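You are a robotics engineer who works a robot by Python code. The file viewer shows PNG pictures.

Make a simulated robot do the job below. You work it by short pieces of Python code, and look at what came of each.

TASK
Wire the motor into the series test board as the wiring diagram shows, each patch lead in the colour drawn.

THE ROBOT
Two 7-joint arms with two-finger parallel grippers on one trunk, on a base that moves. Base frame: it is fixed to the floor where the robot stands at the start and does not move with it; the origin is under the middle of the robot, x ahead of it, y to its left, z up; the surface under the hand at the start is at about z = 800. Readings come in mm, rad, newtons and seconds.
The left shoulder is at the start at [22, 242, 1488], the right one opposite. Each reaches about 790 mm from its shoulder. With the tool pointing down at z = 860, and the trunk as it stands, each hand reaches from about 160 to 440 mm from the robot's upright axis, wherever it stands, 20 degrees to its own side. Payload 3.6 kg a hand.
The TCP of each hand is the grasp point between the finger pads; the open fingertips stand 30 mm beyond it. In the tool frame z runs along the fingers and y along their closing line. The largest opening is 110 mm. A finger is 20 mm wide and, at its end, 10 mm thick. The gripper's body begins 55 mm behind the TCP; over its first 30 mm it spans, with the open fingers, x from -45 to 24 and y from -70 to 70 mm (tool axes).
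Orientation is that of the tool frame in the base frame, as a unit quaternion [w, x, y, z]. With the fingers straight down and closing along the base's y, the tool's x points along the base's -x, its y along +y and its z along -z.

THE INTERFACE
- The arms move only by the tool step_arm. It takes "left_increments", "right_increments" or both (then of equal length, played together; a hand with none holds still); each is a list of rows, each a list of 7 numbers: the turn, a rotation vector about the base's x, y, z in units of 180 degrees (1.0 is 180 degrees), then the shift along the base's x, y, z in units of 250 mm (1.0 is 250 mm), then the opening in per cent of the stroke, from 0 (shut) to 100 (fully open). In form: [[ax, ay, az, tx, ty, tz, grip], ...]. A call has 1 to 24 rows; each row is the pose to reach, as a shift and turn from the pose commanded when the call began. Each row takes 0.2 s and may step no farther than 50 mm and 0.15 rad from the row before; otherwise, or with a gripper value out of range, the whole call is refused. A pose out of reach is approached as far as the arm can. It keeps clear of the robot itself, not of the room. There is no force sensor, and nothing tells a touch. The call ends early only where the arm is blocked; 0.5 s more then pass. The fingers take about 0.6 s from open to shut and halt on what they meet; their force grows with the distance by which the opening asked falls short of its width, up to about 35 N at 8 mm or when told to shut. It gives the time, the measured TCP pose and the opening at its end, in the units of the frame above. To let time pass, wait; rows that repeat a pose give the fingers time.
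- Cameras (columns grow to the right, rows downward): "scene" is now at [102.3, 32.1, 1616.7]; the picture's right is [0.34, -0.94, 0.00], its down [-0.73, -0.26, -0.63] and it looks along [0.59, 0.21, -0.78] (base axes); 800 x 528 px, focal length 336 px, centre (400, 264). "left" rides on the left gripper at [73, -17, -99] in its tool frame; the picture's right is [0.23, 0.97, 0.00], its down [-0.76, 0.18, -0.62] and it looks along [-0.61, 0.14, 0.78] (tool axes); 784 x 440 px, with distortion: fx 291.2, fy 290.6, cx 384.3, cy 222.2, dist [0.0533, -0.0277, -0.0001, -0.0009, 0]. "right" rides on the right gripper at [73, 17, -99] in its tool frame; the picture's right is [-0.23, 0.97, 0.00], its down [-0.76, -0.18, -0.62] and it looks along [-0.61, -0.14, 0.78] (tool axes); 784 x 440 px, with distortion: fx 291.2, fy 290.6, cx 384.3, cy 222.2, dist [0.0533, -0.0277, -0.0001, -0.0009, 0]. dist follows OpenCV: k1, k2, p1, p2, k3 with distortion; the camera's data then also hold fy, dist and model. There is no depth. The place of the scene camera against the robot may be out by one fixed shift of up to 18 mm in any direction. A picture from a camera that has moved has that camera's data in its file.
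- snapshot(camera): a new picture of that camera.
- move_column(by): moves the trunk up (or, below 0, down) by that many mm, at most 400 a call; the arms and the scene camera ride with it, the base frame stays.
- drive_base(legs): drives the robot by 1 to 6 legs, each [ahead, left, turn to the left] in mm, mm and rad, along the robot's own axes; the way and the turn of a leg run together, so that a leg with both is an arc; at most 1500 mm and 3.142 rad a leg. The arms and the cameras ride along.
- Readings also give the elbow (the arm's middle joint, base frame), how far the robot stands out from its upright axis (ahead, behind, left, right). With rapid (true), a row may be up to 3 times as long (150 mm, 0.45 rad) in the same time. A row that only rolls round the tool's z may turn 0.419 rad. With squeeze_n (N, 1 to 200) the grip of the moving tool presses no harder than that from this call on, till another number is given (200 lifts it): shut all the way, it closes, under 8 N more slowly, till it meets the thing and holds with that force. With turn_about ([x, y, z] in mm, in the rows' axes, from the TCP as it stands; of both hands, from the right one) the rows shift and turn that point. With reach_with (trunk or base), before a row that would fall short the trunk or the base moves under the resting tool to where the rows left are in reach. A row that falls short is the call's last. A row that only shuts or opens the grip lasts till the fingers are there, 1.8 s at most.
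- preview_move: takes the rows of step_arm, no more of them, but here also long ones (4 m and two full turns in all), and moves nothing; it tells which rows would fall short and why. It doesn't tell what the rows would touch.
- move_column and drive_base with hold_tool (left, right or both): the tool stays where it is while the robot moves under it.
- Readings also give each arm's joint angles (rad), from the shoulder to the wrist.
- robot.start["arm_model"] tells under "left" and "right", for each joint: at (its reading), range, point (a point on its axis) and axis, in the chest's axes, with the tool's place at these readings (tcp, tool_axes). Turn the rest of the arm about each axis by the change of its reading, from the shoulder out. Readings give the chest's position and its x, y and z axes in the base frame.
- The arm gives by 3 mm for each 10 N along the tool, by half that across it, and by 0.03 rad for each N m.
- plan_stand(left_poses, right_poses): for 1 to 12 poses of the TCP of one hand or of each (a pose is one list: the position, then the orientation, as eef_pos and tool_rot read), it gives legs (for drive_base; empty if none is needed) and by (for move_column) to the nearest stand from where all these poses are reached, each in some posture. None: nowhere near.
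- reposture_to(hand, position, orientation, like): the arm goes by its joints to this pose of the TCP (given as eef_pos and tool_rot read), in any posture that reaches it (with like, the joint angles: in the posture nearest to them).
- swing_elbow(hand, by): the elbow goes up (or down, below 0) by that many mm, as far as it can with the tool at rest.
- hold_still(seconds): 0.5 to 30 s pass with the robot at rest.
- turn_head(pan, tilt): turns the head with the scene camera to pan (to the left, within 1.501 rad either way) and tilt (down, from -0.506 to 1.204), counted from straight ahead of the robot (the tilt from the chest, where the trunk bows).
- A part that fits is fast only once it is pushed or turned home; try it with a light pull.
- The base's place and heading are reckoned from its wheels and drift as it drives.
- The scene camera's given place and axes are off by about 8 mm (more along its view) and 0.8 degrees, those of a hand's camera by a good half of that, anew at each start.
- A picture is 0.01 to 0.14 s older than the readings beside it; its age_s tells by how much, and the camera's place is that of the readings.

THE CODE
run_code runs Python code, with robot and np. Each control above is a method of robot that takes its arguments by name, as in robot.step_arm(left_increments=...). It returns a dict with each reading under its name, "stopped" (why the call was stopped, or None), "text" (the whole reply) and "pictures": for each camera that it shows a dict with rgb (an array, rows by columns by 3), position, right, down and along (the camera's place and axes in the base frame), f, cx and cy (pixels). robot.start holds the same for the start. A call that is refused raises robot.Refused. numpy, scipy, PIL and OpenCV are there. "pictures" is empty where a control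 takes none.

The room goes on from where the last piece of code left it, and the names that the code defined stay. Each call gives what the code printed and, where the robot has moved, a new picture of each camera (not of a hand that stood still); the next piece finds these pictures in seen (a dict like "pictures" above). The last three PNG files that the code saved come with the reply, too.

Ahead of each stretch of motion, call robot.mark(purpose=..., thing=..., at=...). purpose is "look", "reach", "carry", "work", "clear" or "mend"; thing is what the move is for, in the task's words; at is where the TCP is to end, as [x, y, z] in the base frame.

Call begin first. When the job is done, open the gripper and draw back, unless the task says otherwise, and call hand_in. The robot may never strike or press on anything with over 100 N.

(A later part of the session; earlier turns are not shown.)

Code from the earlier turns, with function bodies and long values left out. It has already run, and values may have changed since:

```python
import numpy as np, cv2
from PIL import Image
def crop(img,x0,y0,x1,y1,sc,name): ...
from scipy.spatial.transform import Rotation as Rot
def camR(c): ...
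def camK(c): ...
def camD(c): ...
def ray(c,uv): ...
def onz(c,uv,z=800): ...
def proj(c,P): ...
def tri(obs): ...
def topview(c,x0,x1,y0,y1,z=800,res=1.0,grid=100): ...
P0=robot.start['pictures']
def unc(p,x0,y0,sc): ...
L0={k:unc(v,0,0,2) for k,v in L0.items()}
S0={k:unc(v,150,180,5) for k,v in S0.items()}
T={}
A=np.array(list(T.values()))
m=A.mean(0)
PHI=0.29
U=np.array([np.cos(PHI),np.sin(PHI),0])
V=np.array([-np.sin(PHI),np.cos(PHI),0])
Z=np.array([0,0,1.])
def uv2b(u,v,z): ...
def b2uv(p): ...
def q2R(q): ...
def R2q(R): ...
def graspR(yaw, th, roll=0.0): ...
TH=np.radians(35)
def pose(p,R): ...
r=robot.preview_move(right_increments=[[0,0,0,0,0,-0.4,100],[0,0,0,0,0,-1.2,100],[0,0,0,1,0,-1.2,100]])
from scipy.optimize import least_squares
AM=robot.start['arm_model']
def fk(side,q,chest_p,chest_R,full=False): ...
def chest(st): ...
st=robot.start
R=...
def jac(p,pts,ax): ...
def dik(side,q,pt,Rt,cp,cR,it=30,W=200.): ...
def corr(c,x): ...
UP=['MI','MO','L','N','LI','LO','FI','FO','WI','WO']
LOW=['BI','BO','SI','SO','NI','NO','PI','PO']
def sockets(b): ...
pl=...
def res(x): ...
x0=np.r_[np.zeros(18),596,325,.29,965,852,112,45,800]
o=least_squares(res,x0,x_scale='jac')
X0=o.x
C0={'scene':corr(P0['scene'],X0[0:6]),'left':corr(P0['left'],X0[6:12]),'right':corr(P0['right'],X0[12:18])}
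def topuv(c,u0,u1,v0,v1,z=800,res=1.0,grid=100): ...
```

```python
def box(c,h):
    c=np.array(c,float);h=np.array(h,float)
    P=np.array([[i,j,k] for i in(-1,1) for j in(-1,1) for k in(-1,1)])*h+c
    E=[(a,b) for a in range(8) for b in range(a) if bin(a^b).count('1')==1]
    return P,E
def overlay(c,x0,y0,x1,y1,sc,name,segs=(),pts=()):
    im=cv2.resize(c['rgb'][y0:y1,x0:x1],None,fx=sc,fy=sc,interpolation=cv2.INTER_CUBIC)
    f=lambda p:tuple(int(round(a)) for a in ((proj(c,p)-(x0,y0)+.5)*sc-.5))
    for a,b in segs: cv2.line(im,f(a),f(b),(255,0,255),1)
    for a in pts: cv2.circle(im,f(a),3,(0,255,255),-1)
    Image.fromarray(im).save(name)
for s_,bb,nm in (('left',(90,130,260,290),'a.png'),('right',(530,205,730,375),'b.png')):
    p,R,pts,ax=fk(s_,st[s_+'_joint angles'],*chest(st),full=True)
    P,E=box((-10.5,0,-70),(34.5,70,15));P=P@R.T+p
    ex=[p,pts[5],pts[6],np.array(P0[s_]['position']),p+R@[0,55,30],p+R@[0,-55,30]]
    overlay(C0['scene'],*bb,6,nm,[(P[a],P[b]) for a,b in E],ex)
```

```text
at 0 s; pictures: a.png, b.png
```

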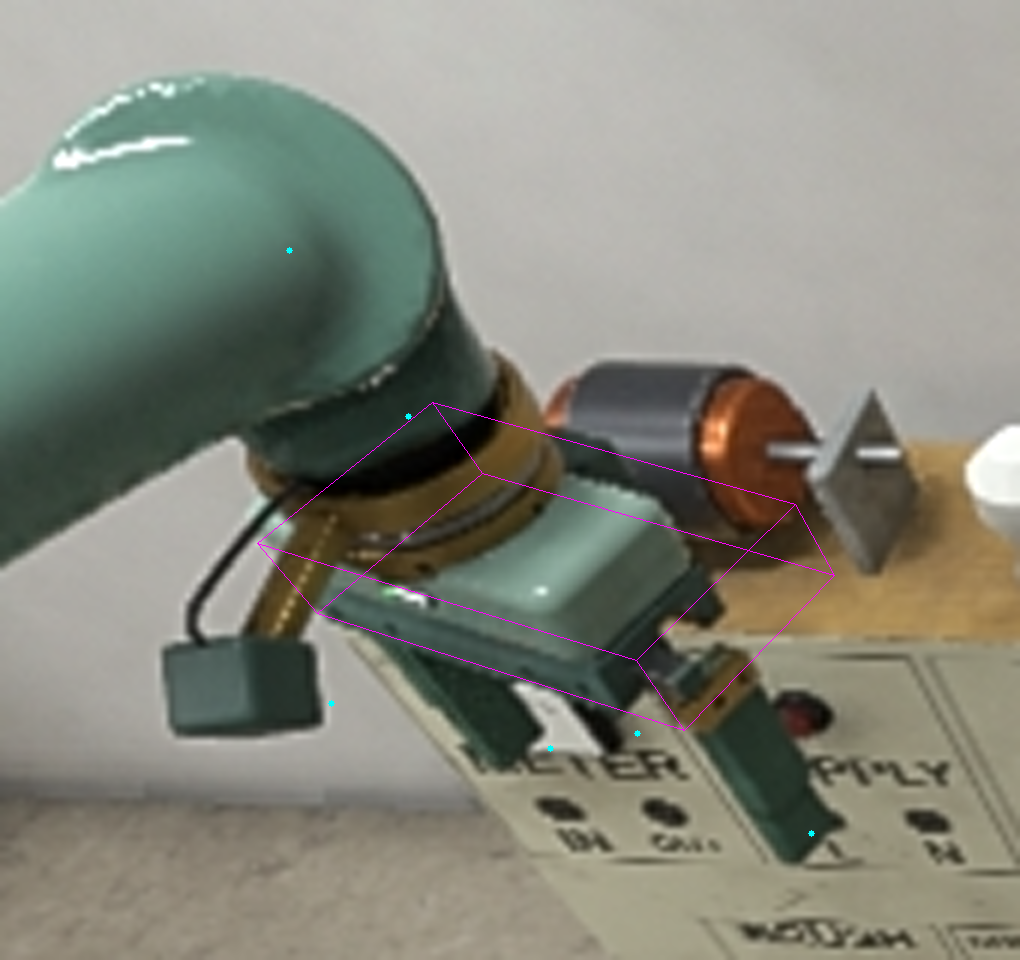

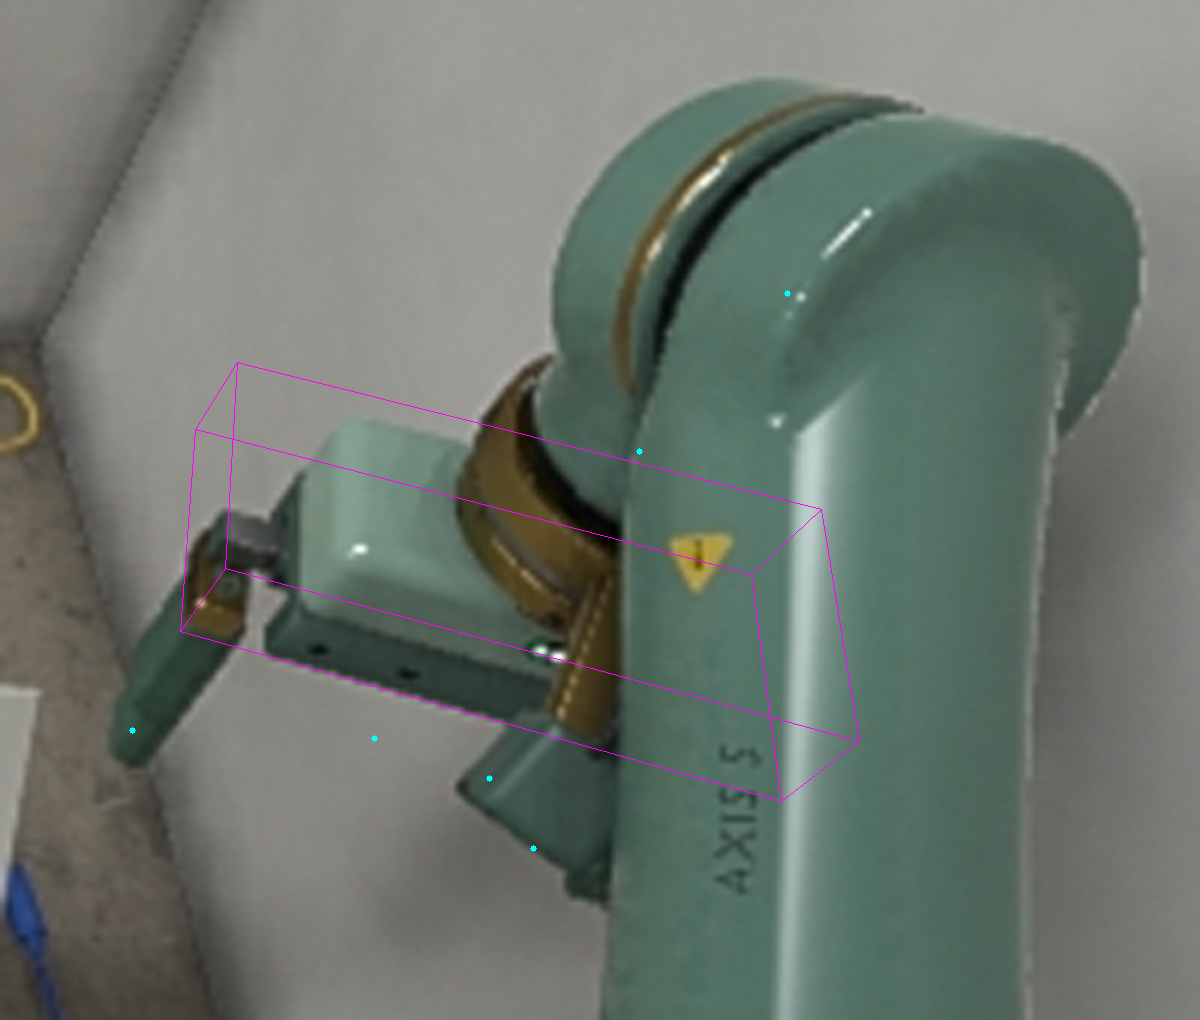

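```python
def onplane(c,uv,p0,n):
    d=ray(c,uv);o=np.array(c['position'],float);return o+d*(((p0-o)@n)/(d@n))[...,None] if np.ndim(uv)>1 else o+d*((p0-o)@n)/(d@n)
cs=C0['scene'];B0=X0[18:25];nb=np.array([np.cos(B0[2]),np.sin(B0[2]),0]);pb=uv2b(B0[0],B0[1],0)
f=lambda p:unc(p,150,180,5)
tr=onplane(cs,f((1200,305)),pb,nb);print('top right',b2uv(tr),'back',b2uv(onz(cs,f((1213,142)),tr[2])))
print('top left',b2uv(onplane(C0['left'],(660,265),pb,nb)))
print('lamp foot',b2uv(onz(cs,f((592,232)),tr[2])),'lamp top',b2uv(onplane(cs,f((560,125)),onz(cs,f((592,232)),tr[2]),nb)))
print('bracket foot',b2uv(onz(cs,f((428,226)),tr[2])))
print('fuse',b2uv(onplane(cs,f((838,355)),pb-12*nb,nb)),'switch',b2uv(onplane(cs,f((1083,365)),pb,nb)))
g=lambda p:unc(p,300,305,5)
bl=onz(cs,g((118,650)),801);br=onz(cs,g((1078,675)),801)
TRc=tri([(C0['right'],(528,157)),(cs,g((1184,74)))])[0]
n=np.cross(br-bl,TRc-br);n/=np.linalg.norm(n)
TLc=onplane(cs,g((62,50)),bl,n)
print('card',b2uv(bl),b2uv(br),b2uv(TRc),b2uv(TLc))
print('card base',b2uv(onz(C0['left'],(172,22),803)),b2uv(onz(C0['left'],(99,20),803)))
crop(P0['scene']['rgb'],400,440,700,528,4.5,'a.png')
crop(P0['scene']['rgb'],0,230,220,450,5,'b.png')
```

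```text
top right [ 589.4   50.4 1082.2] back [ 696.    52.2 1082.2]
top left [ 582.1  603.6 1081.8]
lamp foot [ 619.2  331.7 1082.2] lamp top [ 619.3  325.6 1146.4]
bracket foot [ 618.8  408.1 1082.2]
fuse [ 575.3  214.  1054.4] switch [ 588.7  105.5 1039. ]
card [251.4 180.8 801. ] [ 265.3 -246.8  801. ] [ 408.9 -233.9 1081.4] [ 395.6  180.2 1081.6]
card base [445.4 186.7 803. ] [437.5 103.4 803. ]
at 0 s; pictures: a.png, b.png
```

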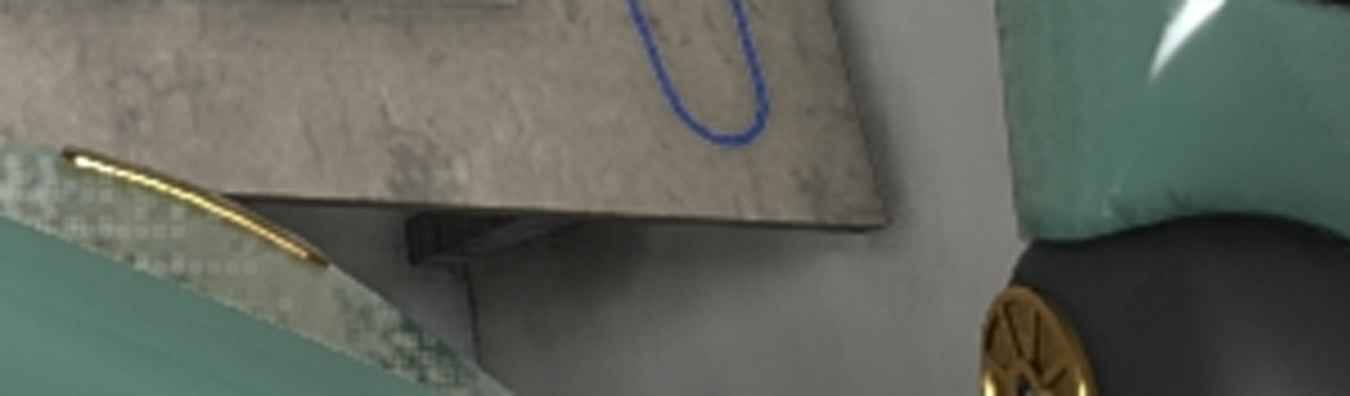

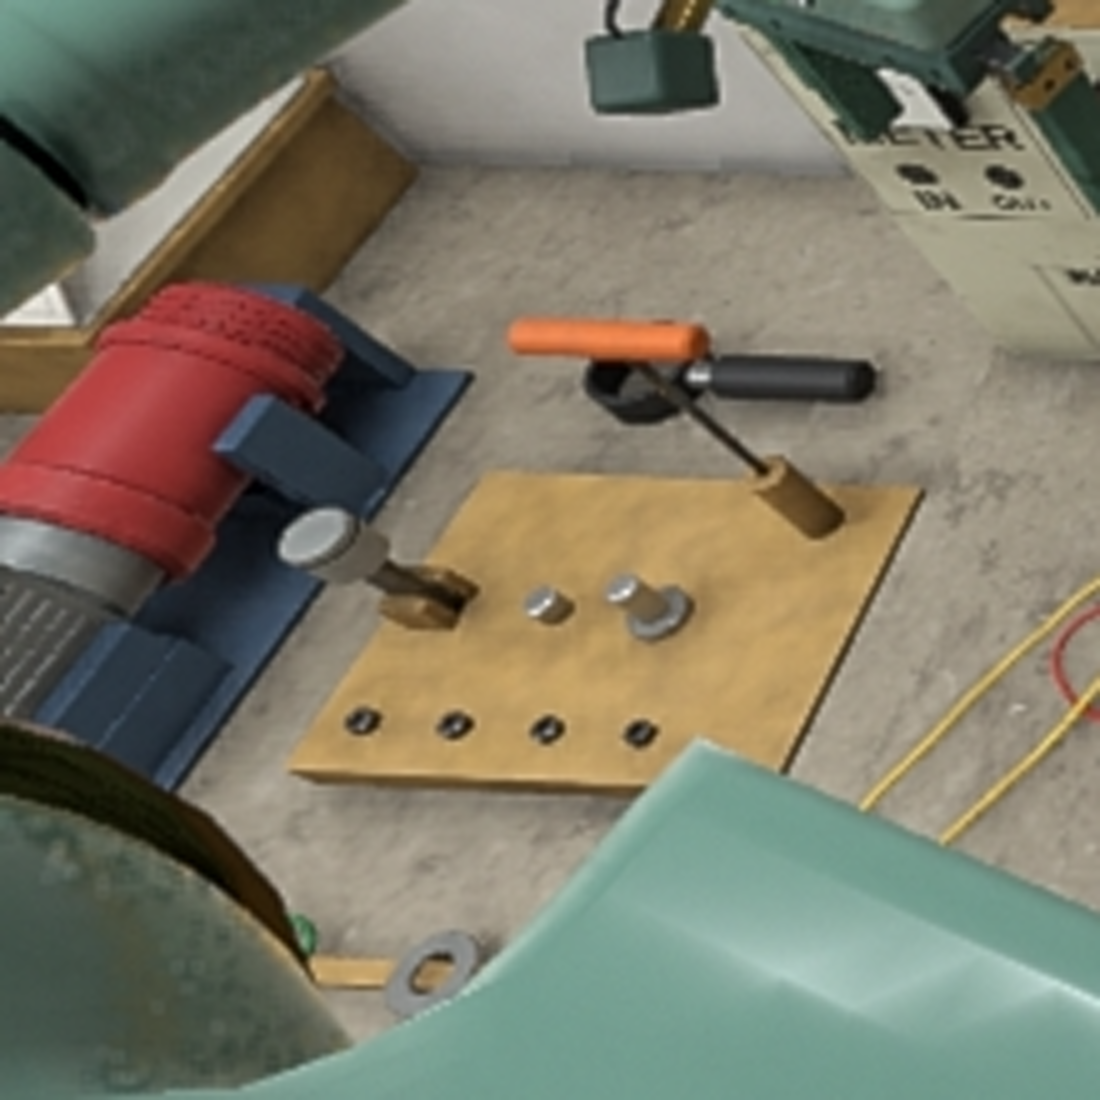

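```python
h=lambda p:unc(p,0,230,5)
print('handle',[b2uv(tri([(C0['left'],a),(cs,h(b))])[0]) for a,b in (((655,71),(700,341)),((755,68),(517,335)),((613,46),(768,472)))])
RUV=np.array([U,V,Z]).T
def aab(u0,u1,v0,v1,z0,z1): return (uv2b((u0+u1)/2,(v0+v1)/2,(z0+z1)/2),RUV,np.array([u1-u0,v1-v0,z1-z0])/2)
ENV={}
ENV['table']=aab(178,900,-500,1600,740,799.5)
Rb=Rot.from_rotvec([0,0,B0[2]]).as_matrix()
ENV['board']=(pb+nb*56+Z*941,Rb,np.array([56,280,141.]))
ENV['fuse']=aab(562,590,188,242,1040,1068);ENV['switch']=aab(576,590,88,122,1018,1060);ENV['button']=aab(564,590,425,452,1030,1060);ENV['meter']=aab(572,590,510,590,1015,1072)
ENV['lamp']=aab(593,650,300,358,1080,1165);ENV['motor']=aab(595,690,400,600,1080,1170)
ex=(br-bl)/np.linalg.norm(br-bl);ey=np.cross(n,ex);cc=(bl+br+TRc+TLc)/4
ENV['card']=(cc,np.array([ex,ey,n]).T,np.array([213,159,3.]))
ENV['cardbase']=aab(255,458,-243,188,795,805)
ENV['strut1']=aab(330,440,97,110,800,880);ENV['strut1b']=aab(330,400,97,110,880,960)
ENV['strut2']=aab(330,448,-165,-152,800,880);ENV['strut2b']=aab(330,408,-165,-152,880,960)
ENV['wallb']=aab(780,900,-500,1600,0,2500);ENV['wallr']=aab(-900,900,-600,-400,0,2500)
ENV['jig']=aab(320,500,605,860,795,825);ENV['jigpins']=aab(390,430,690,830,795,920);ENV['thandle']=aab(452,486,585,715,800,985)
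ENV['pump']=aab(150,620,880,1200,795,1000);ENV['ring']=aab(535,600,670,830,795,830)
def sdf(P,b):
    q=np.abs((P-b[0])@b[1])-b[2];return np.linalg.norm(np.maximum(q,0),axis=-1)+np.minimum(q.max(-1),0)
def hand_spheres(side,w=20):
    sy=-1 if side=='left' else 1;S=[]
    for x in(-17,17):
        for y in np.linspace(-46,46,5):
            for z in(-63,-85,-105):S.append((x,y,z,9))
    for y in(-18,0,18):
        for z in(-63,-80,-100):S.append((-37,y,z,9))
    for z in(-120,-135,-150):S.append((0,0,z,38))
    al=np.array([-.61,-.14*sy,.78]);c=np.array([73,17*sy,-99.])-al*14;S.append((*c,27));S.append((55,10*sy,-120,14))
    for s in(-1,1):
        for z in(-48,-30,-12):S.append((0,s*(w/2+6),z,12))
    return np.array(S,float)
HS={s:hand_spheres(s) for s in('left','right')}
def body(side,p,R,pts):
    H=HS[side];P=[H[:,:3]@R.T+p];r=[H[:,3]];nm=['hand']*len(H)
    t=np.linspace(0,1,7)[:,None]
    P.append(pts[1]+t*(pts[3]-pts[1]));r.append(np.array([62,55,52,52,52,54,58]));nm+=['upper']*7
    t=np.linspace(0,1,9)[1:,None]
    P.append(pts[3]+t*(pts[5]-pts[3]));r.append(np.array([52,48,46,46,48,52,55,60]));nm+=['fore']*7+['wrist']
    return np.concatenate(P),np.concatenate(r),nm
def clear(side,q,cp,cR,skip=()):
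    p,R,pts,ax=fk(side,q,cp,cR,True);P,r,nm=body(side,p,R,pts);best=(1e9,'','')
    for k,b in ENV.items():
        if k in skip: continue
        d=sdf(P,b)-r;i=d.argmin()
        if d[i]<best[0]:best=(round(float(d[i]),1),k,nm[i])
    return best
def gR(yaw,th,roll=0.):
    # plug points along yaw; the tool leans th from vertical toward the pin; camera on the pin's side; roll>0 puts the wrist to the plug's left
    d=np.array([np.cos(yaw),np.sin(yaw),0]); z=d*np.sin(th)-Z*np.cos(th); x=d*np.cos(th)+Z*np.sin(th)
    R=np.array([x,np.cross(z,x),z]).T
    return Rot.from_rotvec(-d*roll).as_matrix()@R
def stand(u,v,hd,z):
    R=Rot.from_rotvec([0,0,hd]).as_matrix();return uv2b(u,v,z)+R@[4.9,1.4,0],R@chest(robot.start)[1]@Rot.from_rotvec([0,0,0]).as_matrix()
def swivel_best(side,p,R,cp,cR,N=72):
    # clearance over elbow places, geometry only
    m=AM[side];S=cR@np.array(m['point'][1])+cp;W=p-R[:,2]*190;l1,l2=313.4,289.4;d=np.linalg.norm(W-S)
    if d>595 or d<200:return None
    a=(l1*l1-l2*l2+d*d)/2/d;rr=np.sqrt(l1*l1-a*a);e=(W-S)/d;dn=-Z-(-Z@e)*e;dn/=np.linalg.norm(dn);sd=np.cross(e,dn)
    if (sd@cR[:,1])*(1 if side=='left' else -1)<0 and abs(e@cR[:,0])>.3: sd=-sd
    out=[]
    for ang in np.arange(-30,211,15):
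        E=S+e*a+rr*(np.cos(np.radians(ang))*dn+np.sin(np.radians(ang))*sd)
        pts=np.array([S,S,S,E,E,W,W]);P,r,nm=body(side,p,R,pts)
        c=min(((sdf(P,b)-r).min(),k) for k,b in ENV.items())
        bend=np.degrees(np.arccos((W-E)@R[:,2]/l2))
        out.append((int(ang),round(float(c[0])),c[1],round(bend)))
    return round(d),out
def handclear(side,p,R):
    H=HS[side];P=np.r_[H[:,:3]@R.T+p,[p-190*R[:,2]]];r=np.r_[H[:,3],60]
    return sorted((round(float((sdf(P,b)-r).min())),k) for k,b in ENV.items())[:2]
SK=sockets(B0);GZ=24
for k in('PO','PI','NO','NI','WO','WI','FO','FI','BI','MI'):
    for th in(35,40,45,50):
        print(k,th,[ (ro,)+handclear('left',SK[k]-nb*24-gR(B0[2],np.radians(th),np.radians(ro))[:,2]*GZ,gR(B0[2],np.radians(th),np.radians(ro)))[0] for ro in(-30,0,15,30,45,60)])
```

```text
handle [array([497.9, 656.1, 940.9]), array([499. , 750.6, 936.6]), array([502.1, 708.4, 797.2])]
PO 35 [(-30, 6, 'switch'), (0, 2, 'card'), (15, 6, 'card'), (30, 7, 'board'), (45, 7, 'board'), (60, 7, 'board')]
PO 40 [(-30, 0, 'strut1b'), (0, -5, 'card'), (15, -2, 'card'), (30, 13, 'card'), (45, 21, 'board'), (60, 21, 'board')]
PO 45 [(-30, -16, 'strut1b'), (0, -12, 'card'), (15, -9, 'card'), (30, 4, 'card'), (45, 31, 'card'), (60, 26, 'table')]
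PO 50 [(-30, -29, 'strut1b'), (0, -22, 'strut1b'), (15, -14, 'card'), (30, -4, 'card'), (45, 19, 'card'), (60, 23, 'table')]
PI 35 [(-30, -1, 'strut1b'), (0, 3, 'card'), (15, 7, 'board'), (30, 7, 'board'), (45, 7, 'board'), (60, 7, 'board')]
PI 40 [(-30, -18, 'strut1b'), (0, -5, 'card'), (15, 9, 'card'), (30, 21, 'board'), (45, 21, 'board'), (60, 21, 'board')]
PI 45 [(-30, -35, 'strut1b'), (0, -11, 'card'), (15, 2, 'card'), (30, 32, 'card'), (45, 34, 'board'), (60, 26, 'table')]
PI 50 [(-30, -51, 'strut1b'), (0, -16, 'card'), (15, -4, 'card'), (30, 23, 'card'), (45, 39, 'table'), (60, 23, 'table')]
NO 35 [(-30, 7, 'board'), (0, 7, 'board'), (15, 7, 'board'), (30, 7, 'board'), (45, 7, 'board'), (60, 7, 'board')]
NO 40 [(-30, 5, 'card'), (0, 21, 'board'), (15, 21, 'board'), (30, 21, 'board'), (45, 21, 'board'), (60, 21, 'board')]
NO 45 [(-30, -2, 'card'), (0, 19, 'card'), (15, 34, 'board'), (30, 34, 'board'), (45, 34, 'board'), (60, 26, 'table')]
NO 50 [(-30, -8, 'card'), (0, 17, 'card'), (15, 40, 'board'), (30, 40, 'board'), (45, 39, 'table'), (60, 23, 'table')]
NI 35 [(-30, 7, 'board'), (0, 7, 'board'), (15, 7, 'board'), (30, 7, 'board'), (45, 7, 'board'), (60, 7, 'board')]
NI 40 [(-30, 10, 'card'), (0, 21, 'board'), (15, 21, 'board'), (30, 21, 'board'), (45, 21, 'board'), (60, 21, 'board')]
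NI 45 [(-30, 6, 'card'), (0, 34, 'board'), (15, 34, 'board'), (30, 34, 'board'), (45, 34, 'board'), (60, 26, 'table')]
NI 50 [(-30, 5, 'card'), (0, 40, 'board'), (15, 40, 'board'), (30, 40, 'board'), (45, 39, 'table'), (60, 23, 'table')]
WO 35 [(-30, -4, 'card'), (0, 16, 'card'), (15, 11, 'card'), (30, -1, 'card'), (45, -18, 'fuse'), (60, -15, 'fuse')]
WO 40 [(-30, -21, 'card'), (0, -1, 'card'), (15, -6, 'card'), (30, -19, 'card'), (45, -30, 'card'), (60, -7, 'card')]
WO 45 [(-30, -37, 'card'), (0, -19, 'card'), (15, -23, 'card'), (30, -36, 'card'), (45, -46, 'card'), (60, -21, 'card')]
WO 50 [(-30, -54, 'card'), (0, -36, 'card'), (15, -40, 'card'), (30, -53, 'card'), (45, -53, 'card'), (60, -35, 'card')]
WI 35 [(-30, -3, 'card'), (0, 16, 'card'), (15, 12, 'card'), (30, 3, 'fuse'), (45, -14, 'fuse'), (60, 6, 'fuse')]
WI 40 [(-30, -20, 'card'), (0, -1, 'card'), (15, -5, 'card'), (30, -13, 'card'), (45, -3, 'fuse'), (60, 11, 'fuse')]
WI 45 [(-30, -37, 'card'), (0, -18, 'card'), (15, -23, 'card'), (30, -31, 'card'), (45, -11, 'card'), (60, 16, 'card')]
WI 50 [(-30, -53, 'card'), (0, -36, 'card'), (15, -40, 'card'), (30, -48, 'card'), (45, -22, 'card'), (60, 3, 'card')]
FO 35 [(-30, -2, 'card'), (0, 17, 'card'), (15, 22, 'board'), (30, 10, 'board'), (45, 7, 'board'), (60, 7, 'board')]
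FO 40 [(-30, -20, 'card'), (0, 0, 'card'), (15, 13, 'card'), (30, 22, 'board'), (45, 21, 'board'), (60, 21, 'board')]
FO 45 [(-30, -36, 'card'), (0, -17, 'card'), (15, -1, 'card'), (30, 26, 'card'), (45, 34, 'board'), (60, 34, 'board')]
FO 50 [(-30, -53, 'card'), (0, -34, 'card'), (15, -13, 'card'), (30, 16, 'card'), (45, 37, 'fuse'), (60, 39, 'fuse')]
FI 35 [(-30, -2, 'card'), (0, 25, 'fuse'), (15, 14, 'lamp'), (30, 10, 'board'), (45, 7, 'board'), (60, 7, 'board')]
FI 40 [(-30, -19, 'card'), (0, 18, 'card'), (15, 28, 'lamp'), (30, 22, 'board'), (45, 21, 'board'), (60, 21, 'board')]
FI 45 [(-30, -36, 'card'), (0, 6, 'card'), (15, 35, 'fuse'), (30, 35, 'board'), (45, 34, 'board'), (60, 34, 'board')]
FI 50 [(-30, -52, 'card'), (0, -3, 'card'), (15, 29, 'card'), (30, 37, 'fuse'), (45, 38, 'fuse'), (60, 40, 'board')]
BI 35 [(-30, 7, 'board'), (0, -2, 'meter'), (15, -15, 'thandle'), (30, -39, 'thandle'), (45, -53, 'thandle'), (60, -53, 'thandle')]
BI 40 [(-30, 19, 'button'), (0, 11, 'meter'), (15, -12, 'thandle'), (30, -32, 'thandle'), (45, -46, 'thandle'), (60, -51, 'thandle')]
BI 45 [(-30, 30, 'button'), (0, 15, 'thandle'), (15, -10, 'thandle'), (30, -23, 'thandle'), (45, -40, 'thandle'), (60, -42, 'thandle')]
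BI 50 [(-30, 40, 'board'), (0, 15, 'thandle'), (15, -8, 'thandle'), (30, -25, 'thandle'), (45, -32, 'thandle'), (60, -34, 'thandle')]
MI 35 [(-30, 19, 'motor'), (0, 20, 'motor'), (15, 20, 'thandle'), (30, 8, 'thandle'), (45, -1, 'thandle'), (60, -16, 'thandle')]
MI 40 [(-30, 27, 'meter'), (0, 19, 'thandle'), (15, 13, 'thandle'), (30, 2, 'thandle'), (45, -6, 'thandle'), (60, -21, 'thandle')]
MI 45 [(-30, 21, 'thandle'), (0, 12, 'thandle'), (15, 6, 'thandle'), (30, -4, 'thandle'), (45, -11, 'thandle'), (60, -25, 'thandle')]
MI 50 [(-30, 13, 'thandle'), (0, 4, 'thandle'), (15, -2, 'thandle'), (30, -9, 'thandle'), (45, -17, 'thandle'), (60, -25, 'thandle')]
at 0 s; pictures: none, as the robot has not moved
```

```python
ENV['thandle']=aab(486,512,645,760,740,955);ENV['jig']=aab(330,530,640,950,740,775);ENV['jigpins']=aab(400,460,730,900,740,870);ENV['ring']=aab(560,640,700,900,740,775)
d2r=np.radians
def insP(k,th,ro=0,back=24):
    R=gR(B0[2],d2r(th),d2r(ro));return SK[k]-nb*back-R[:,2]*GZ,R
def pickP(u,v,yaw,th,ro=0):
    R=gR(PHI+d2r(yaw),d2r(th),d2r(ro));return uv2b(u,v,806)-R[:,2]*GZ,R
PK={'Y1a':(526,441,-33),'Y1b':(509,402,-30),'R1a':(460,338,-13),'R1b':(450,295,-10),'R2a':(363,259,-105),'R2b':(323,270,-105),'B1a':(269,304,-88),'K1a':(545,167,82),'K1b':(503,175,82),'B2a':(465,-279,4),'B2b':(468,-320,5),'R3a':(645,-52,102),'R3b':(612,-82,99),'K2a':(733,-53,86),'K2b':(690,-53,90),'Y2a':(749,-128,90),'Y2b':(708,-133,90)}
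def summ(side,p,R,cp,cR):
    r=swivel_best(side,p,R,cp,cR)
    if r is None:return 'far'
    ok=[o for o in r[1] if o[1]>8 and o[3]<113]
    b=max(r[1],key=lambda o:o[1] if o[3]<113 else -999)
    return (r[0],b,[o[0] for o in ok])
ENVt=ENV.pop('table');ENV['table']=aab(178,900,-500,610,740,785)
for zc in(1250,):
    cp,cR=stand(-1.7,-.5,0,zc);print('A0',zc)
    for k in('Y1a','Y1b','R1a','R1b','R2a','R2b','B1a','K1b'):
        print(k,summ('left',*pickP(*PK[k],42),cp,cR))
    for k in('B2a','B2b'):
        for ro in(-10,-5,0,5): print(k,ro,summ('right',*pickP(*PK[k],42,ro),cp,cR))
    for k,th,ro in(('BI',42,0),('BO',42,0),('SI',42,0),('SO',42,0),('NI',42,15),('NO',42,25),('PI',42,40),('PO',42,45),('MI',42,0),('LO',42,0),('FI',42,15),('FO',32,0),('WI',32,0),('WO',32,0)):
        print(k,summ('left',*insP(k,th,ro),cp,cR))
```

```text
A0 1250
Y1a (516, (-30, 36, 'table', 88), [-30, -15, 0, 15, 30, 45, 60, 75, 90, 105, 120, 135, 150, 165, 180, 195, 210])
Y1b (479, (-30, 36, 'table', 88), [-30, -15, 0, 15, 30, 45, 60, 75, 90, 105, 120, 135, 150, 165, 180, 195, 210])
R1a (394, (-30, 36, 'table', 77), [-30, -15, 0, 15, 30, 45, 60, 75, 90, 105, 120, 135, 150, 165, 180, 195, 210])
R1b (371, (-30, 36, 'table', 70), [-30, -15, 0, 15, 30, 45, 60, 75, 90, 105, 120, 135, 150, 165, 180, 195, 210])
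R2a (454, (30, 36, 'table', 106), [30, 45, 60, 75, 90, 105, 120, 135, 150, 165, 180, 195, 210])
R2b (433, (30, 36, 'table', 109), [30, 45, 60, 75, 90, 105, 120, 135, 150, 165, 180, 195, 210])
B1a (401, (30, 36, 'table', 109), [30, 45, 60, 75, 90, 105, 120, 135, 150, 165, 180, 195, 210])
K1b (521, (135, -8, 'card', 76), [])
B2a -10 (476, (-30, 16, 'card', 60), [-30, -15, 0, 15, 180, 195, 210])
B2a -5 (472, (-30, 3, 'card', 57), [])
B2a 0 (469, (-30, -9, 'card', 54), [])
B2a 5 (468, (-30, -21, 'card', 51), [])
B2b -10 (488, (-30, -20, 'wallr', 63), [])
B2b -5 (483, (-30, -6, 'wallr', 60), [])
B2b 0 (478, (-30, 8, 'wallr', 57), [])
B2b 5 (475, (-30, 18, 'card', 54), [-30, -15, 0, 15, 180, 195, 210])
BI (498, (-30, 17, 'meter', 72), [-30, -15, 0, 15, 30, 45, 60, 75, 90, 105, 120, 135, 150, 165, 180, 195, 210])
BO (473, (-30, 20, 'meter', 72), [-30, -15, 0, 15, 30, 45, 60, 75, 90, 105, 120, 135, 150, 165, 180, 195, 210])
SI (443, (-30, 15, 'button', 70), [-30, -15, 0, 15, 30, 45, 60, 75, 90, 105, 120, 135, 150, 165, 180, 195, 210])
SO (428, (-15, 26, 'board', 66), [-30, -15, 0, 15, 30, 45, 60, 75, 90, 105, 120, 135, 150, 165, 180, 195, 210])
NI (424, (-15, 26, 'board', 69), [-30, -15, 0, 15, 30, 45, 60, 75, 90, 105, 120, 135, 150, 165, 180, 195, 210])
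NO (426, (-15, 26, 'board', 69), [-30, -15, 0, 15, 30, 45, 60, 75, 90, 105, 120, 135, 150, 165, 180, 195, 210])
PI (434, (0, 26, 'board', 59), [-15, 0, 15, 30, 45, 60, 75, 90, 105, 120, 135, 150, 165, 180, 195])
PO (438, (30, 26, 'board', 37), [0, 15, 30, 45, 60, 75, 90, 105, 120, 135, 150, 165, 180])
MI (489, (-30, 29, 'meter', 88), [-30, -15, 0, 15, 30, 45, 60, 75, 90, 105, 120, 135, 150, 165, 180, 195, 210])
LO (358, (-15, 33, 'lamp', 87), [-30, -15, 0, 15, 30, 45, 60, 75, 90, 105, 120, 135, 150, 165, 180, 195, 210])
FI (355, (0, 32, 'fuse', 85), [-15, 0, 15, 30, 45, 60, 75, 90, 105, 120, 135, 150, 165, 180, 195, 210])
FO (374, (60, 21, 'fuse', 84), [45, 60, 75, 90, 105, 120, 135, 150, 165, 180, 195, 210])
WI (386, (90, 23, 'switch', 72), [75, 90, 105, 120, 135, 150, 165, 180, 195, 210])
WO (400, (90, 23, 'switch', 74), [75, 90, 105, 120, 135, 150, 165, 180, 195, 210])
at 0 s; pictures: none, as the robot has not moved
```

```python
def bestc(side,p,R,cp,cR):
    r=swivel_best(side,p,R,cp,cR)
    if r is None:return (-999,0,0)
    b=max(r[1],key=lambda o:o[1] if o[3]<113 else -999);return (b[1],b[0],r[0])
for hd in(45,60,75,90):
  for v in(-60,20,100):
    for zc in(1200,1260,1320):
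        cp,cR=stand(0,v,PHI+d2r(hd),zc)
        print(hd,v,zc,[ (k,)+bestc('right',*pickP(*PK[k],th,ro),cp,cR) for k,th,ro in(('Y2b',40,5),('K2b',40,0),('R3b',32,0),('K1b',40,0))])
```

```text
45 -60 1200 [('Y2b', 22, 150, 559), ('K2b', 30, 135, 553), ('R3b', 40, 150, 491), ('K1b', -3, 105, 452)]
45 -60 1260 [('Y2b', 22, 105, 587), ('K2b', 30, 120, 581), ('R3b', 40, 150, 520), ('K1b', -3, 105, 485)]
45 -60 1320 [('Y2b', -999, 0, 0), ('K2b', -999, 0, 0), ('R3b', 40, 135, 554), ('K1b', -3, 105, 523)]
45 20 1200 [('Y2b', 22, 150, 573), ('K2b', 30, 150, 556), ('R3b', 40, 135, 495), ('K1b', -3, 105, 413)]
45 20 1260 [('Y2b', -999, 0, 0), ('K2b', 30, 135, 583), ('R3b', 40, 120, 523), ('K1b', -3, 105, 449)]
45 20 1320 [('Y2b', -999, 0, 0), ('K2b', -999, 0, 0), ('R3b', 40, 120, 557), ('K1b', -3, 105, 490)]
45 100 1200 [('Y2b', -999, 0, 0), ('K2b', 30, 165, 570), ('R3b', 40, 135, 511), ('K1b', -3, 105, 386)]
45 100 1260 [('Y2b', -999, 0, 0), ('K2b', -999, 0, 0), ('R3b', 40, 135, 538), ('K1b', -3, 105, 425)]
45 100 1320 [('Y2b', -999, 0, 0), ('K2b', -999, 0, 0), ('R3b', 40, 135, 571), ('K1b', -3, 105, 468)]
60 -60 1200 [('Y2b', 22, 120, 538), ('K2b', 30, 120, 524), ('R3b', 40, 150, 462), ('K1b', -3, 105, 402)]
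60 -60 1260 [('Y2b', 22, 105, 566), ('K2b', 30, 120, 553), ('R3b', 40, 150, 493), ('K1b', -3, 90, 439)]
60 -60 1320 [('Y2b', -999, 0, 0), ('K2b', 30, 105, 586), ('R3b', 40, 135, 528), ('K1b', -3, 90, 481)]
60 20 1200 [('Y2b', 22, 135, 560), ('K2b', 30, 135, 535), ('R3b', 40, 120, 475), ('K1b', -3, 105, 369)]
60 20 1260 [('Y2b', 22, 105, 587), ('K2b', 30, 105, 563), ('R3b', 40, 105, 505), ('K1b', -3, 105, 409)]
60 20 1320 [('Y2b', -999, 0, 0), ('K2b', -999, 0, 0), ('R3b', 40, 105, 540), ('K1b', -3, 90, 454)]
60 100 1200 [('Y2b', 17, 165, 592), ('K2b', 30, 135, 557), ('R3b', 40, 120, 501), ('K1b', -3, 120, 352)]
60 100 1260 [('Y2b', -999, 0, 0), ('K2b', 30, 120, 584), ('R3b', 40, 105, 529), ('K1b', -3, 105, 394)]
60 100 1320 [('Y2b', -999, 0, 0), ('K2b', -999, 0, 0), ('R3b', 40, 90, 562), ('K1b', -3, 105, 440)]
75 -60 1200 [('Y2b', 22, 120, 538), ('K2b', 30, 120, 515), ('R3b', 40, 120, 455), ('K1b', -3, 105, 363)]
75 -60 1260 [('Y2b', 22, 90, 567), ('K2b', 30, 105, 544), ('R3b', 40, 105, 486), ('K1b', -3, 90, 404)]
75 -60 1320 [('Y2b', -999, 0, 0), ('K2b', 30, 90, 579), ('R3b', 40, 90, 522), ('K1b', -3, 90, 449)]
75 20 1200 [('Y2b', 22, 120, 569), ('K2b', 30, 120, 535), ('R3b', 40, 120, 478), ('K1b', -3, 105, 341)]
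75 20 1260 [('Y2b', -999, 0, 0), ('K2b', 30, 105, 563), ('R3b', 40, 120, 508), ('K1b', -3, 105, 384)]
75 20 1320 [('Y2b', -999, 0, 0), ('K2b', -999, 0, 0), ('R3b', 40, 90, 542), ('K1b', -3, 120, 431)]
75 100 1200 [('Y2b', -999, 0, 0), ('K2b', 30, 135, 566), ('R3b', 40, 135, 513), ('K1b', -3, 90, 337)]
75 100 1260 [('Y2b', -999, 0, 0), ('K2b', 30, 105, 593), ('R3b', 40, 120, 541), ('K1b', -3, 105, 381)]
75 100 1320 [('Y2b', -999, 0, 0), ('K2b', -999, 0, 0), ('R3b', 40, 90, 573), ('K1b', -3, 105, 428)]
90 -60 1200 [('Y2b', 22, 120, 560), ('K2b', 30, 120, 528), ('R3b', 40, 120, 471), ('K1b', -3, 135, 343)]
90 -60 1260 [('Y2b', 22, 90, 587), ('K2b', 30, 105, 557), ('R3b', 40, 120, 501), ('K1b', -3, 135, 386)]
90 -60 1320 [('Y2b', -999, 0, 0), ('K2b', 30, 75, 590), ('R3b', 40, 90, 536), ('K1b', -3, 135, 433)]
90 20 1200 [('Y2b', -999, 0, 0), ('K2b', 30, 135, 557), ('R3b', 40, 135, 503), ('K1b', -3, 90, 335)]
90 20 1260 [('Y2b', -999, 0, 0), ('K2b', 30, 105, 584), ('R3b', 40, 120, 532), ('K1b', -3, 105, 379)]
90 20 1320 [('Y2b', -999, 0, 0), ('K2b', -999, 0, 0), ('R3b', 40, 90, 565), ('K1b', -3, 105, 426)]
90 100 1200 [('Y2b', -999, 0, 0), ('K2b', -999, 0, 0), ('R3b', 40, 135, 546), ('K1b', -3, 90, 346)]
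90 100 1260 [('Y2b', -999, 0, 0), ('K2b', -999, 0, 0), ('R3b', 40, 120, 572), ('K1b', -3, 60, 388)]
90 100 1320 [('Y2b', -999, 0, 0), ('K2b', -999, 0, 0), ('R3b', -999, 0, 0), ('K1b', -3, 90, 435)]
at 0 s; pictures: none, as the robot has not moved
```

```python
def elbow_for(side,p,R,cp,cR,ang):
    m=AM[side];S=cR@np.array(m['point'][1])+cp;W=p-R[:,2]*190;l1,l2=313.4,289.4;d=np.linalg.norm(W-S)
    a=(l1*l1-l2*l2+d*d)/2/d;rr=np.sqrt(max(l1*l1-a*a,1));e=(W-S)/d;dn=-Z-(-Z@e)*e;dn/=np.linalg.norm(dn);sd=np.cross(e,dn)*(1 if side=='left' else -1)
    return S+e*a+rr*(np.cos(d2r(ang))*dn+np.sin(d2r(ang))*sd)
def swivel(side,q,cp,cR):
    p,R,pts,ax=fk(side,q,cp,cR,True);e=pts[5]-pts[1];e/=np.linalg.norm(e);dn=-Z-(-Z@e)*e;dn/=np.linalg.norm(dn);sd=np.cross(e,dn)*(1 if side=='left' else -1)
    w=pts[3]-pts[1];return np.degrees(np.arctan2(w@sd,w@dn))
rng=np.random.default_rng(0)
def wrap(a): return (a+np.pi)%(2*np.pi)-np.pi
def ik_all(side,p,R,cp,cR,ang,n=14):
    E=elbow_for(side,p,R,cp,cR,ang);rg=np.array(AM[side]['range']);out=[]
    for i in range(n):
        q=np.r_[.7,.7,0,1.3,0,0,0]+rng.uniform(-1,1,7)*[.7,.6,1,.3,3,2,3]
        for _ in range(60):
            pp,RR,pts,ax=fk(side,q,cp,cR,True);J=jac(pp,pts,ax);J[3:]*=200
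            Je=np.cross(ax,pts[3]-pts).T;Je[:,3:]=0
            e=np.r_[p-pp,200*Rot.from_matrix(R@RR.T).as_rotvec(),.3*(E-pts[3])];J=np.r_[J,.3*Je]
            dq=np.linalg.solve(J.T@J+9*np.eye(7),J.T@e);dq*=min(1,.5/np.abs(dq).max());q=q+dq
            if np.abs(dq).max()<1e-4:break
        q=wrap(q)
        if np.linalg.norm(e)<5 and np.all(q[:4]>rg[:4,0]) and np.all(q[:4]<rg[:4,1]) and not any(np.abs(wrap(q-o)).max()<.1 for o in out): out.append(q)
    return sorted(out,key=lambda q:q[5])
np.set_printoptions(precision=2)
cp,cR=stand(-1.7,-.5,0,1250)
print('swivel now',swivel('left',st['left_joint angles'],*chest(st)),swivel('right',st['right_joint angles'],*chest(st)))
for ang in(45,80):
  print('ang',ang)
  for nm,(p,R) in [('Y1b',pickP(*PK['Y1b'],42)),('NI',insP('NI',42,0)),('PO',insP('PO',42,45)),('B1',pickP(*PK['B1a'],42)),('BO',insP('BO',42,0)),('R1',pickP(*PK['R1a'],42)),('R2',pickP(*PK['R2a'],42)),('MI',insP('MI',42)),('FI',insP('FI',42,15)),('WI',insP('WI',32))]:
    print(nm,*ik_all('left',p,R,cp,cR,ang))
```

```text
swivel now 75.14111165234537 -1.0603039370438598
ang 45
Y1b [-0.24  0.56  0.51  1.5   1.46 -1.19  2.61] [-0.24  0.56  0.51  1.5  -2.33  1.2  -1.19]
NI [-0.08  0.61  0.02  1.83  0.62 -1.23 -2.3 ] [-0.08  0.61  0.02  1.83  3.09  1.23  0.17]
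PO [-0.01  0.58 -0.18  1.71  0.95 -0.67 -2.25] [-0.01  0.58 -0.18  1.71 -2.53  0.67  0.55]
B1 [-0.53  0.25  0.72  1.88  2.01 -2.18  2.17] [-0.53  0.25  0.73  1.88 -2.66  2.18 -2.5 ]
BO [-0.17  0.65  0.47  1.53  1.03 -1.08 -2.97] [-0.17  0.65  0.47  1.53 -2.7   1.08 -0.41]
R1 [-0.45  0.39  0.4   1.91  0.91 -1.02 -3.06] [-0.45  0.39  0.4   1.91 -2.77  1.02 -0.47]
R2 [-0.21  0.55  0.32  1.63  2.03 -2.12  2.14] [-0.21  0.55  0.32  1.63 -2.56  2.12 -2.45]
MI [-0.18  0.88  0.74  1.45  1.38 -1.37 -3.04] [-0.18  0.88  0.74  1.45 -2.53  1.37 -0.67]
FI [ 0.04  0.73  0.06  2.08  1.02 -1.52 -1.99] [ 0.04  0.73  0.06  2.08 -3.01  1.52  0.26]
WI [ 0.56  0.61 -0.52  1.95  1.12 -2.12 -1.53] [ 0.56  0.61 -0.52  1.95  2.81  2.12  0.15]
ang 80
Y1b [-0.42  0.93  0.17  1.5   1.65 -0.7   2.62] [-0.42  0.93  0.17  1.5  -1.86  0.7  -0.89]
NI [ 0.09  1.06 -0.51  1.83  0.59 -1.05 -1.78] [ 0.09  1.06 -0.51  1.83 -3.12  1.05  0.8 ]
PO [ 0.28  0.97 -0.81  1.71  0.34 -0.36 -1.33] [ 0.28  0.97 -0.81  1.71 -2.99  0.36  1.63]
B1 [-0.82  0.64  0.46  1.88  2.01 -1.48  1.92] [-0.82  0.64  0.46  1.88 -1.99  1.48 -2.08]
BO [-0.36  1.03  0.15  1.53  1.03 -0.7  -2.64] [-0.36  1.03  0.15  1.53 -2.48  0.71  0.14]
R1 [-0.59  0.86  0.11  1.91  0.65 -0.68 -2.5 ] [-0.59  0.86  0.11  1.91 -2.85  0.68  0.29]
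R2 [-0.28  0.97 -0.08  1.63  2.14 -1.49  1.88] [-0.28  0.97 -0.08  1.63 -1.86  1.49 -2.13]
MI [-0.67  1.18  0.69  1.45  1.57 -0.9  -2.99] [-0.67  1.18  0.69  1.45 -2.05  0.9  -0.32]
FI [ 0.21  1.22 -0.43  2.08  0.94 -1.13 -1.64] [ 0.21  1.22 -0.43  2.08 -2.81  1.13  0.89]
WI [ 1.08  0.92 -1.27  1.95  1.25 -1.72 -1.3 ] [ 1.08  0.92 -1.27  1.95 -2.94  1.72  0.79]
at 0 s; pictures: none, as the robot has not moved
```

```python
def rotm(a,th):
    K=np.array([[0,-a[2],a[1]],[a[2],0,-a[0]],[-a[1],a[0],0]]);return np.eye(3)+np.sin(th)*K+(1-np.cos(th))*K@K
def sub1(a,p,q):
    p=p-a*(a@p);q=q-a*(a@q);return np.arctan2(a@np.cross(p,q),p@q)
def sub2(a1,a2,p,q):
    c=a1@a2;al=(c*(a2@p)-a1@q)/(c*c-1);be=(c*(a1@q)-a2@p)/(c*c-1);x=np.cross(a1,a2)
    g2=(p@p-al*al-be*be-2*al*be*c)/(x@x)
    if g2<0:return []
    return [(sub1(a1,z,q),sub1(a2,p,z)) for z in (al*a1+be*a2+s*np.sqrt(g2)*x for s in(1,-1))]
def sph(a1,a2,a3,R):
    out=[]
    for t1,t2 in sub2(a1,a2,a3,R@a3):
        M=(rotm(a1,t1)@rotm(a2,t2)).T@R;p=np.cross(a3,[.3,.5,.81]);out.append((t1,t2,sub1(a3,p,M@p)))
    return out
def ik(side,p,R,cp,cR,ang):
    m=AM[side];A=[np.array(a)/np.linalg.norm(a) for a in m['axis']];Pt=np.array(m['point']);at=np.array(m['at']);rg=np.array(m['range'])
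    S=Pt[1];E0=Pt[3];W0=Pt[5]
    Wt=cR.T@(p-R[:,2]*190-cp);d=np.linalg.norm(Wt-S)
    if d>601 or d<150:return []
    Et=cR.T@(elbow_for(side,p,R,cp,cR,ang)-cp)
    l1=np.linalg.norm(E0-S);l2=np.linalg.norm(W0-E0)
    q4=np.arccos(np.clip((d*d-l1*l1-l2*l2)/2/l1/l2,-1,1));q40=np.arccos((E0-S)@(W0-E0)/l1/l2)
    R4=rotm(A[3],q4-q40);W1=E0+R4@(W0-E0)
    def fr(a,b):
        a=a/np.linalg.norm(a);b=b-a*(a@b);b/=np.linalg.norm(b);return np.array([a,b,np.cross(a,b)]).T
    R3=fr(Wt-S,Et-S)@fr(W1-S,E0-S).T;out=[]
    Rw=(R3@R4).T@cR.T@R@np.array(m['tool_axes'])
    ws=sph(A[4],A[5],A[6],Rw)
    for s3 in sph(A[0],A[1],A[2],R3):
        for w in ws:
            q=wrap(at+np.r_[s3,q4-q40,w])
            if np.all(q[:4]>rg[:4,0]) and np.all(q[:4]<rg[:4,1]):out.append(q)
    return sorted(out,key=lambda q:q[5])
def margin(side,q): rg=np.array(AM[side]['range']);return float(min((q-rg[:,0]).min(),(rg[:,1]-q).min()))
cp,cR=stand(-1.7,-.5,0,1250)
print(ik('left',*insP('NI',42),cp,cR,45))
angs=(0,30,60,90,120,150)
for k,th,ros in(('BI',42,(0,)),('SI',42,(0,20)),('SO',42,(0,20)),('NI',42,(0,20,35)),('NO',42,(20,35)),('PI',42,(35,50)),('PO',42,(40,55)),('N',42,(0,20)),('LO',42,(0,20,35)),('FI',42,(15,35)),('FO',33,(0,20,35)),('WI',32,(0,15)),('WO',32,(0,15))):
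    for ro in ros:
        s=''
        for a in angs:
            qs=[q for q in ik('left',*insP(k,th,ro),cp,cR,a) if q[5]>0]
            s+=' | '+('%5.2f %4.2f %5.2f c%3d'%(*qs[0][4:],clear('left',qs[0],cp,cR)[0]) if qs else ' '*21)
        print(k,ro,s)
```

```text
[array([-0.08,  0.61,  0.02,  1.83,  0.62, -1.23, -2.3 ]), array([-0.08,  0.61,  0.02,  1.83,  3.09,  1.23,  0.17])]
BI 0  | -3.08 1.46 -1.17 c 16 | -2.73 1.21 -0.77 c 16 | -2.42 0.90 -0.38 c 16 | -2.18 0.55  0.03 c 16 | -2.27 0.19  0.72 c 16 |                      
SI 0  |  3.06 1.45 -0.91 c 14 | -2.98 1.24 -0.43 c 14 | -2.81 0.98  0.07 c 15 | -2.78 0.72  0.66 c 15 | -3.04 0.53  1.45 c 15 |                      
SI 20  | -2.97 1.60 -0.94 c 25 | -2.58 1.27 -0.54 c 26 | -2.24 0.88 -0.17 c 26 | -1.96 0.46  0.18 c 26 | -2.33 0.05  1.13 c 26 |                      
SO 0  |  3.00 1.43 -0.79 c 26 | -3.09 1.26 -0.30 c 26 | -2.96 1.04  0.23 c 26 | -2.94 0.83  0.82 c 26 | -3.12 0.67  1.53 c 26 |                      
SO 20  | -3.00 1.56 -0.83 c 26 | -2.66 1.23 -0.39 c 26 | -2.39 0.86  0.04 c 26 | -2.29 0.47  0.56 c 26 |  3.14 0.19  1.93 c 26 |                      
NI 0  |  2.88 1.40 -0.59 c 26 |  3.02 1.30 -0.09 c 26 |  3.13 1.15  0.43 c 26 | -3.11 1.00  1.00 c 26 |  3.10 0.87  1.62 c 26 |                      
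NI 20  | -3.06 1.48 -0.64 c 26 | -2.80 1.19 -0.16 c 26 | -2.65 0.86  0.35 c 26 | -2.72 0.56  1.02 c 26 |  2.99 0.42  2.06 c 26 |                      
NI 35  | -2.81 1.53 -0.67 c 26 | -2.45 1.14 -0.26 c 26 | -2.16 0.73  0.12 c 26 | -2.03 0.30  0.59 c 26 |  2.06 0.18 -3.08 c 26 |                      
NO 20  | -3.11 1.42 -0.50 c 26 | -2.91 1.17  0.00 c 26 | -2.81 0.89  0.55 c 26 | -2.92 0.66  1.23 c 26 |  2.95 0.56  2.10 c 26 |                      
NO 35  | -2.84 1.44 -0.54 c 26 | -2.54 1.08 -0.10 c 26 | -2.36 0.69  0.37 c 26 | -2.54 0.32  1.13 c 26 |  2.42 0.31  2.83 c 26 |                      
PI 35  | -2.90 1.30 -0.33 c 26 | -2.71 0.99  0.17 c 26 | -2.68 0.68  0.76 c 26 | -3.03 0.46  1.63 c 26 |  2.58 0.51  2.67 c 26 |                      
PI 50  | -2.59 1.29 -0.40 c 26 | -2.29 0.89 -0.00 c 26 | -2.09 0.46  0.42 c 26 | -3.09 0.10  1.97 c 26 |  1.86 0.44 -2.79 c 26 |                      
PO 40  | -2.85 1.20 -0.20 c  0 | -2.70 0.90  0.32 c 22 | -2.76 0.61  0.97 c 26 |  3.05 0.46  1.93 c 26 |  2.48 0.59  2.84 c 26 |                      
PO 55  | -2.51 1.16 -0.29 c 22 | -2.23 0.76  0.11 c 26 | -2.13 0.34  0.61 c 26 |  2.36 0.16  2.86 c 26 |  1.86 0.56 -2.76 c 26 |                      
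N 0  |  2.84 1.95 -1.02 c 31 | -3.06 1.67 -0.50 c 31 | -2.75 1.32 -0.00 c 31 | -2.56 0.93  0.49 c 31 | -2.60 0.56  1.13 c 31 |  2.99 0.38  2.28 c 31
N 20  |  3.11 2.03 -0.94 c 30 | -2.68 1.62 -0.45 c 30 | -2.28 1.16 -0.06 c 30 | -1.94 0.68  0.25 c 30 | -1.57 0.20  0.45 c 30 |  1.51 0.29 -2.37 c 30
LO 0  |  2.65 1.95 -0.80 c 33 |  2.97 1.78 -0.27 c 33 | -3.04 1.51  0.27 c 33 | -2.87 1.19  0.81 c 33 | -2.86 0.89  1.41 c 33 | -3.11 0.68  2.17 c 33
LO 20  |  3.00 1.97 -0.69 c 32 | -2.89 1.61 -0.15 c 32 | -2.60 1.20  0.34 c 32 | -2.48 0.78  0.86 c 32 | -2.76 0.42  1.68 c 32 |  2.52 0.43  3.01 c 32
LO 35  | -3.02 1.94 -0.60 c 17 | -2.58 1.48 -0.12 c 17 | -2.25 1.01  0.28 c 17 | -2.04 0.52  0.68 c 17 | -2.98 0.09  2.15 c 17 |  1.78 0.49 -2.51 c 17
FI 15  |  2.81 1.92 -0.55 c 32 |  3.13 1.68 -0.01 c 32 | -2.90 1.36  0.53 c 32 | -2.79 1.02  1.08 c 32 | -2.91 0.73  1.76 c 32 |  2.93 0.62  2.63 c 32
FI 35  | -3.08 1.84 -0.42 c 26 | -2.72 1.43  0.09 c 26 | -2.48 1.00  0.57 c 26 | -2.47 0.58  1.15 c 26 |  3.07 0.33  2.35 c 26 |  2.18 0.57 -2.84 c 26
FO 0  |  2.29 2.23 -0.72 c-28 |  2.69 2.15 -0.21 c -2 |  3.12 1.86  0.36 c 19 | -2.80 1.48  0.88 c 22 | -2.57 1.07  1.38 c 22 | -2.54 0.66  1.95 c 22
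FO 20  |  2.73 2.14 -0.55 c 12 | -3.10 1.84  0.02 c 13 | -2.75 1.44  0.53 c 13 | -2.52 1.02  1.02 c 13 | -2.51 0.61  1.61 c 13 |  3.11 0.36  2.73 c 13
FO 35  |  3.08 2.03 -0.43 c  2 | -2.76 1.61  0.10 c  2 | -2.43 1.15  0.55 c  2 | -2.25 0.69  1.00 c  2 | -2.56 0.27  1.85 c  2 |  2.14 0.37 -2.59 c  2
WI 0  |  2.18 2.25 -0.60 c-28 |  2.57 2.23 -0.13 c-31 |  3.05 1.96  0.44 c  4 | -2.82 1.58  0.96 c 23 | -2.52 1.15  1.43 c 23 |                      
WI 15  |  2.53 2.16 -0.45 c-35 |  2.95 1.96  0.09 c-16 | -2.95 1.63  0.63 c 11 | -2.66 1.23  1.13 c 16 | -2.53 0.83  1.65 c 16 |                      
WO 0  |  2.13 2.24 -0.51 c-27 |  2.52 2.25 -0.07 c-33 |  3.01 2.01  0.49 c -2 | -2.83 1.63  1.01 c 22 | -2.49 1.20  1.46 c 22 |                      
WO 15  |  2.48 2.12 -0.35 c-34 |  2.88 1.97  0.17 c-33 | -3.01 1.67  0.70 c -1 | -2.71 1.29  1.20 c 16 | -2.53 0.89  1.71 c 16 |
at 0 s; pictures: none, as the robot has not moved
```

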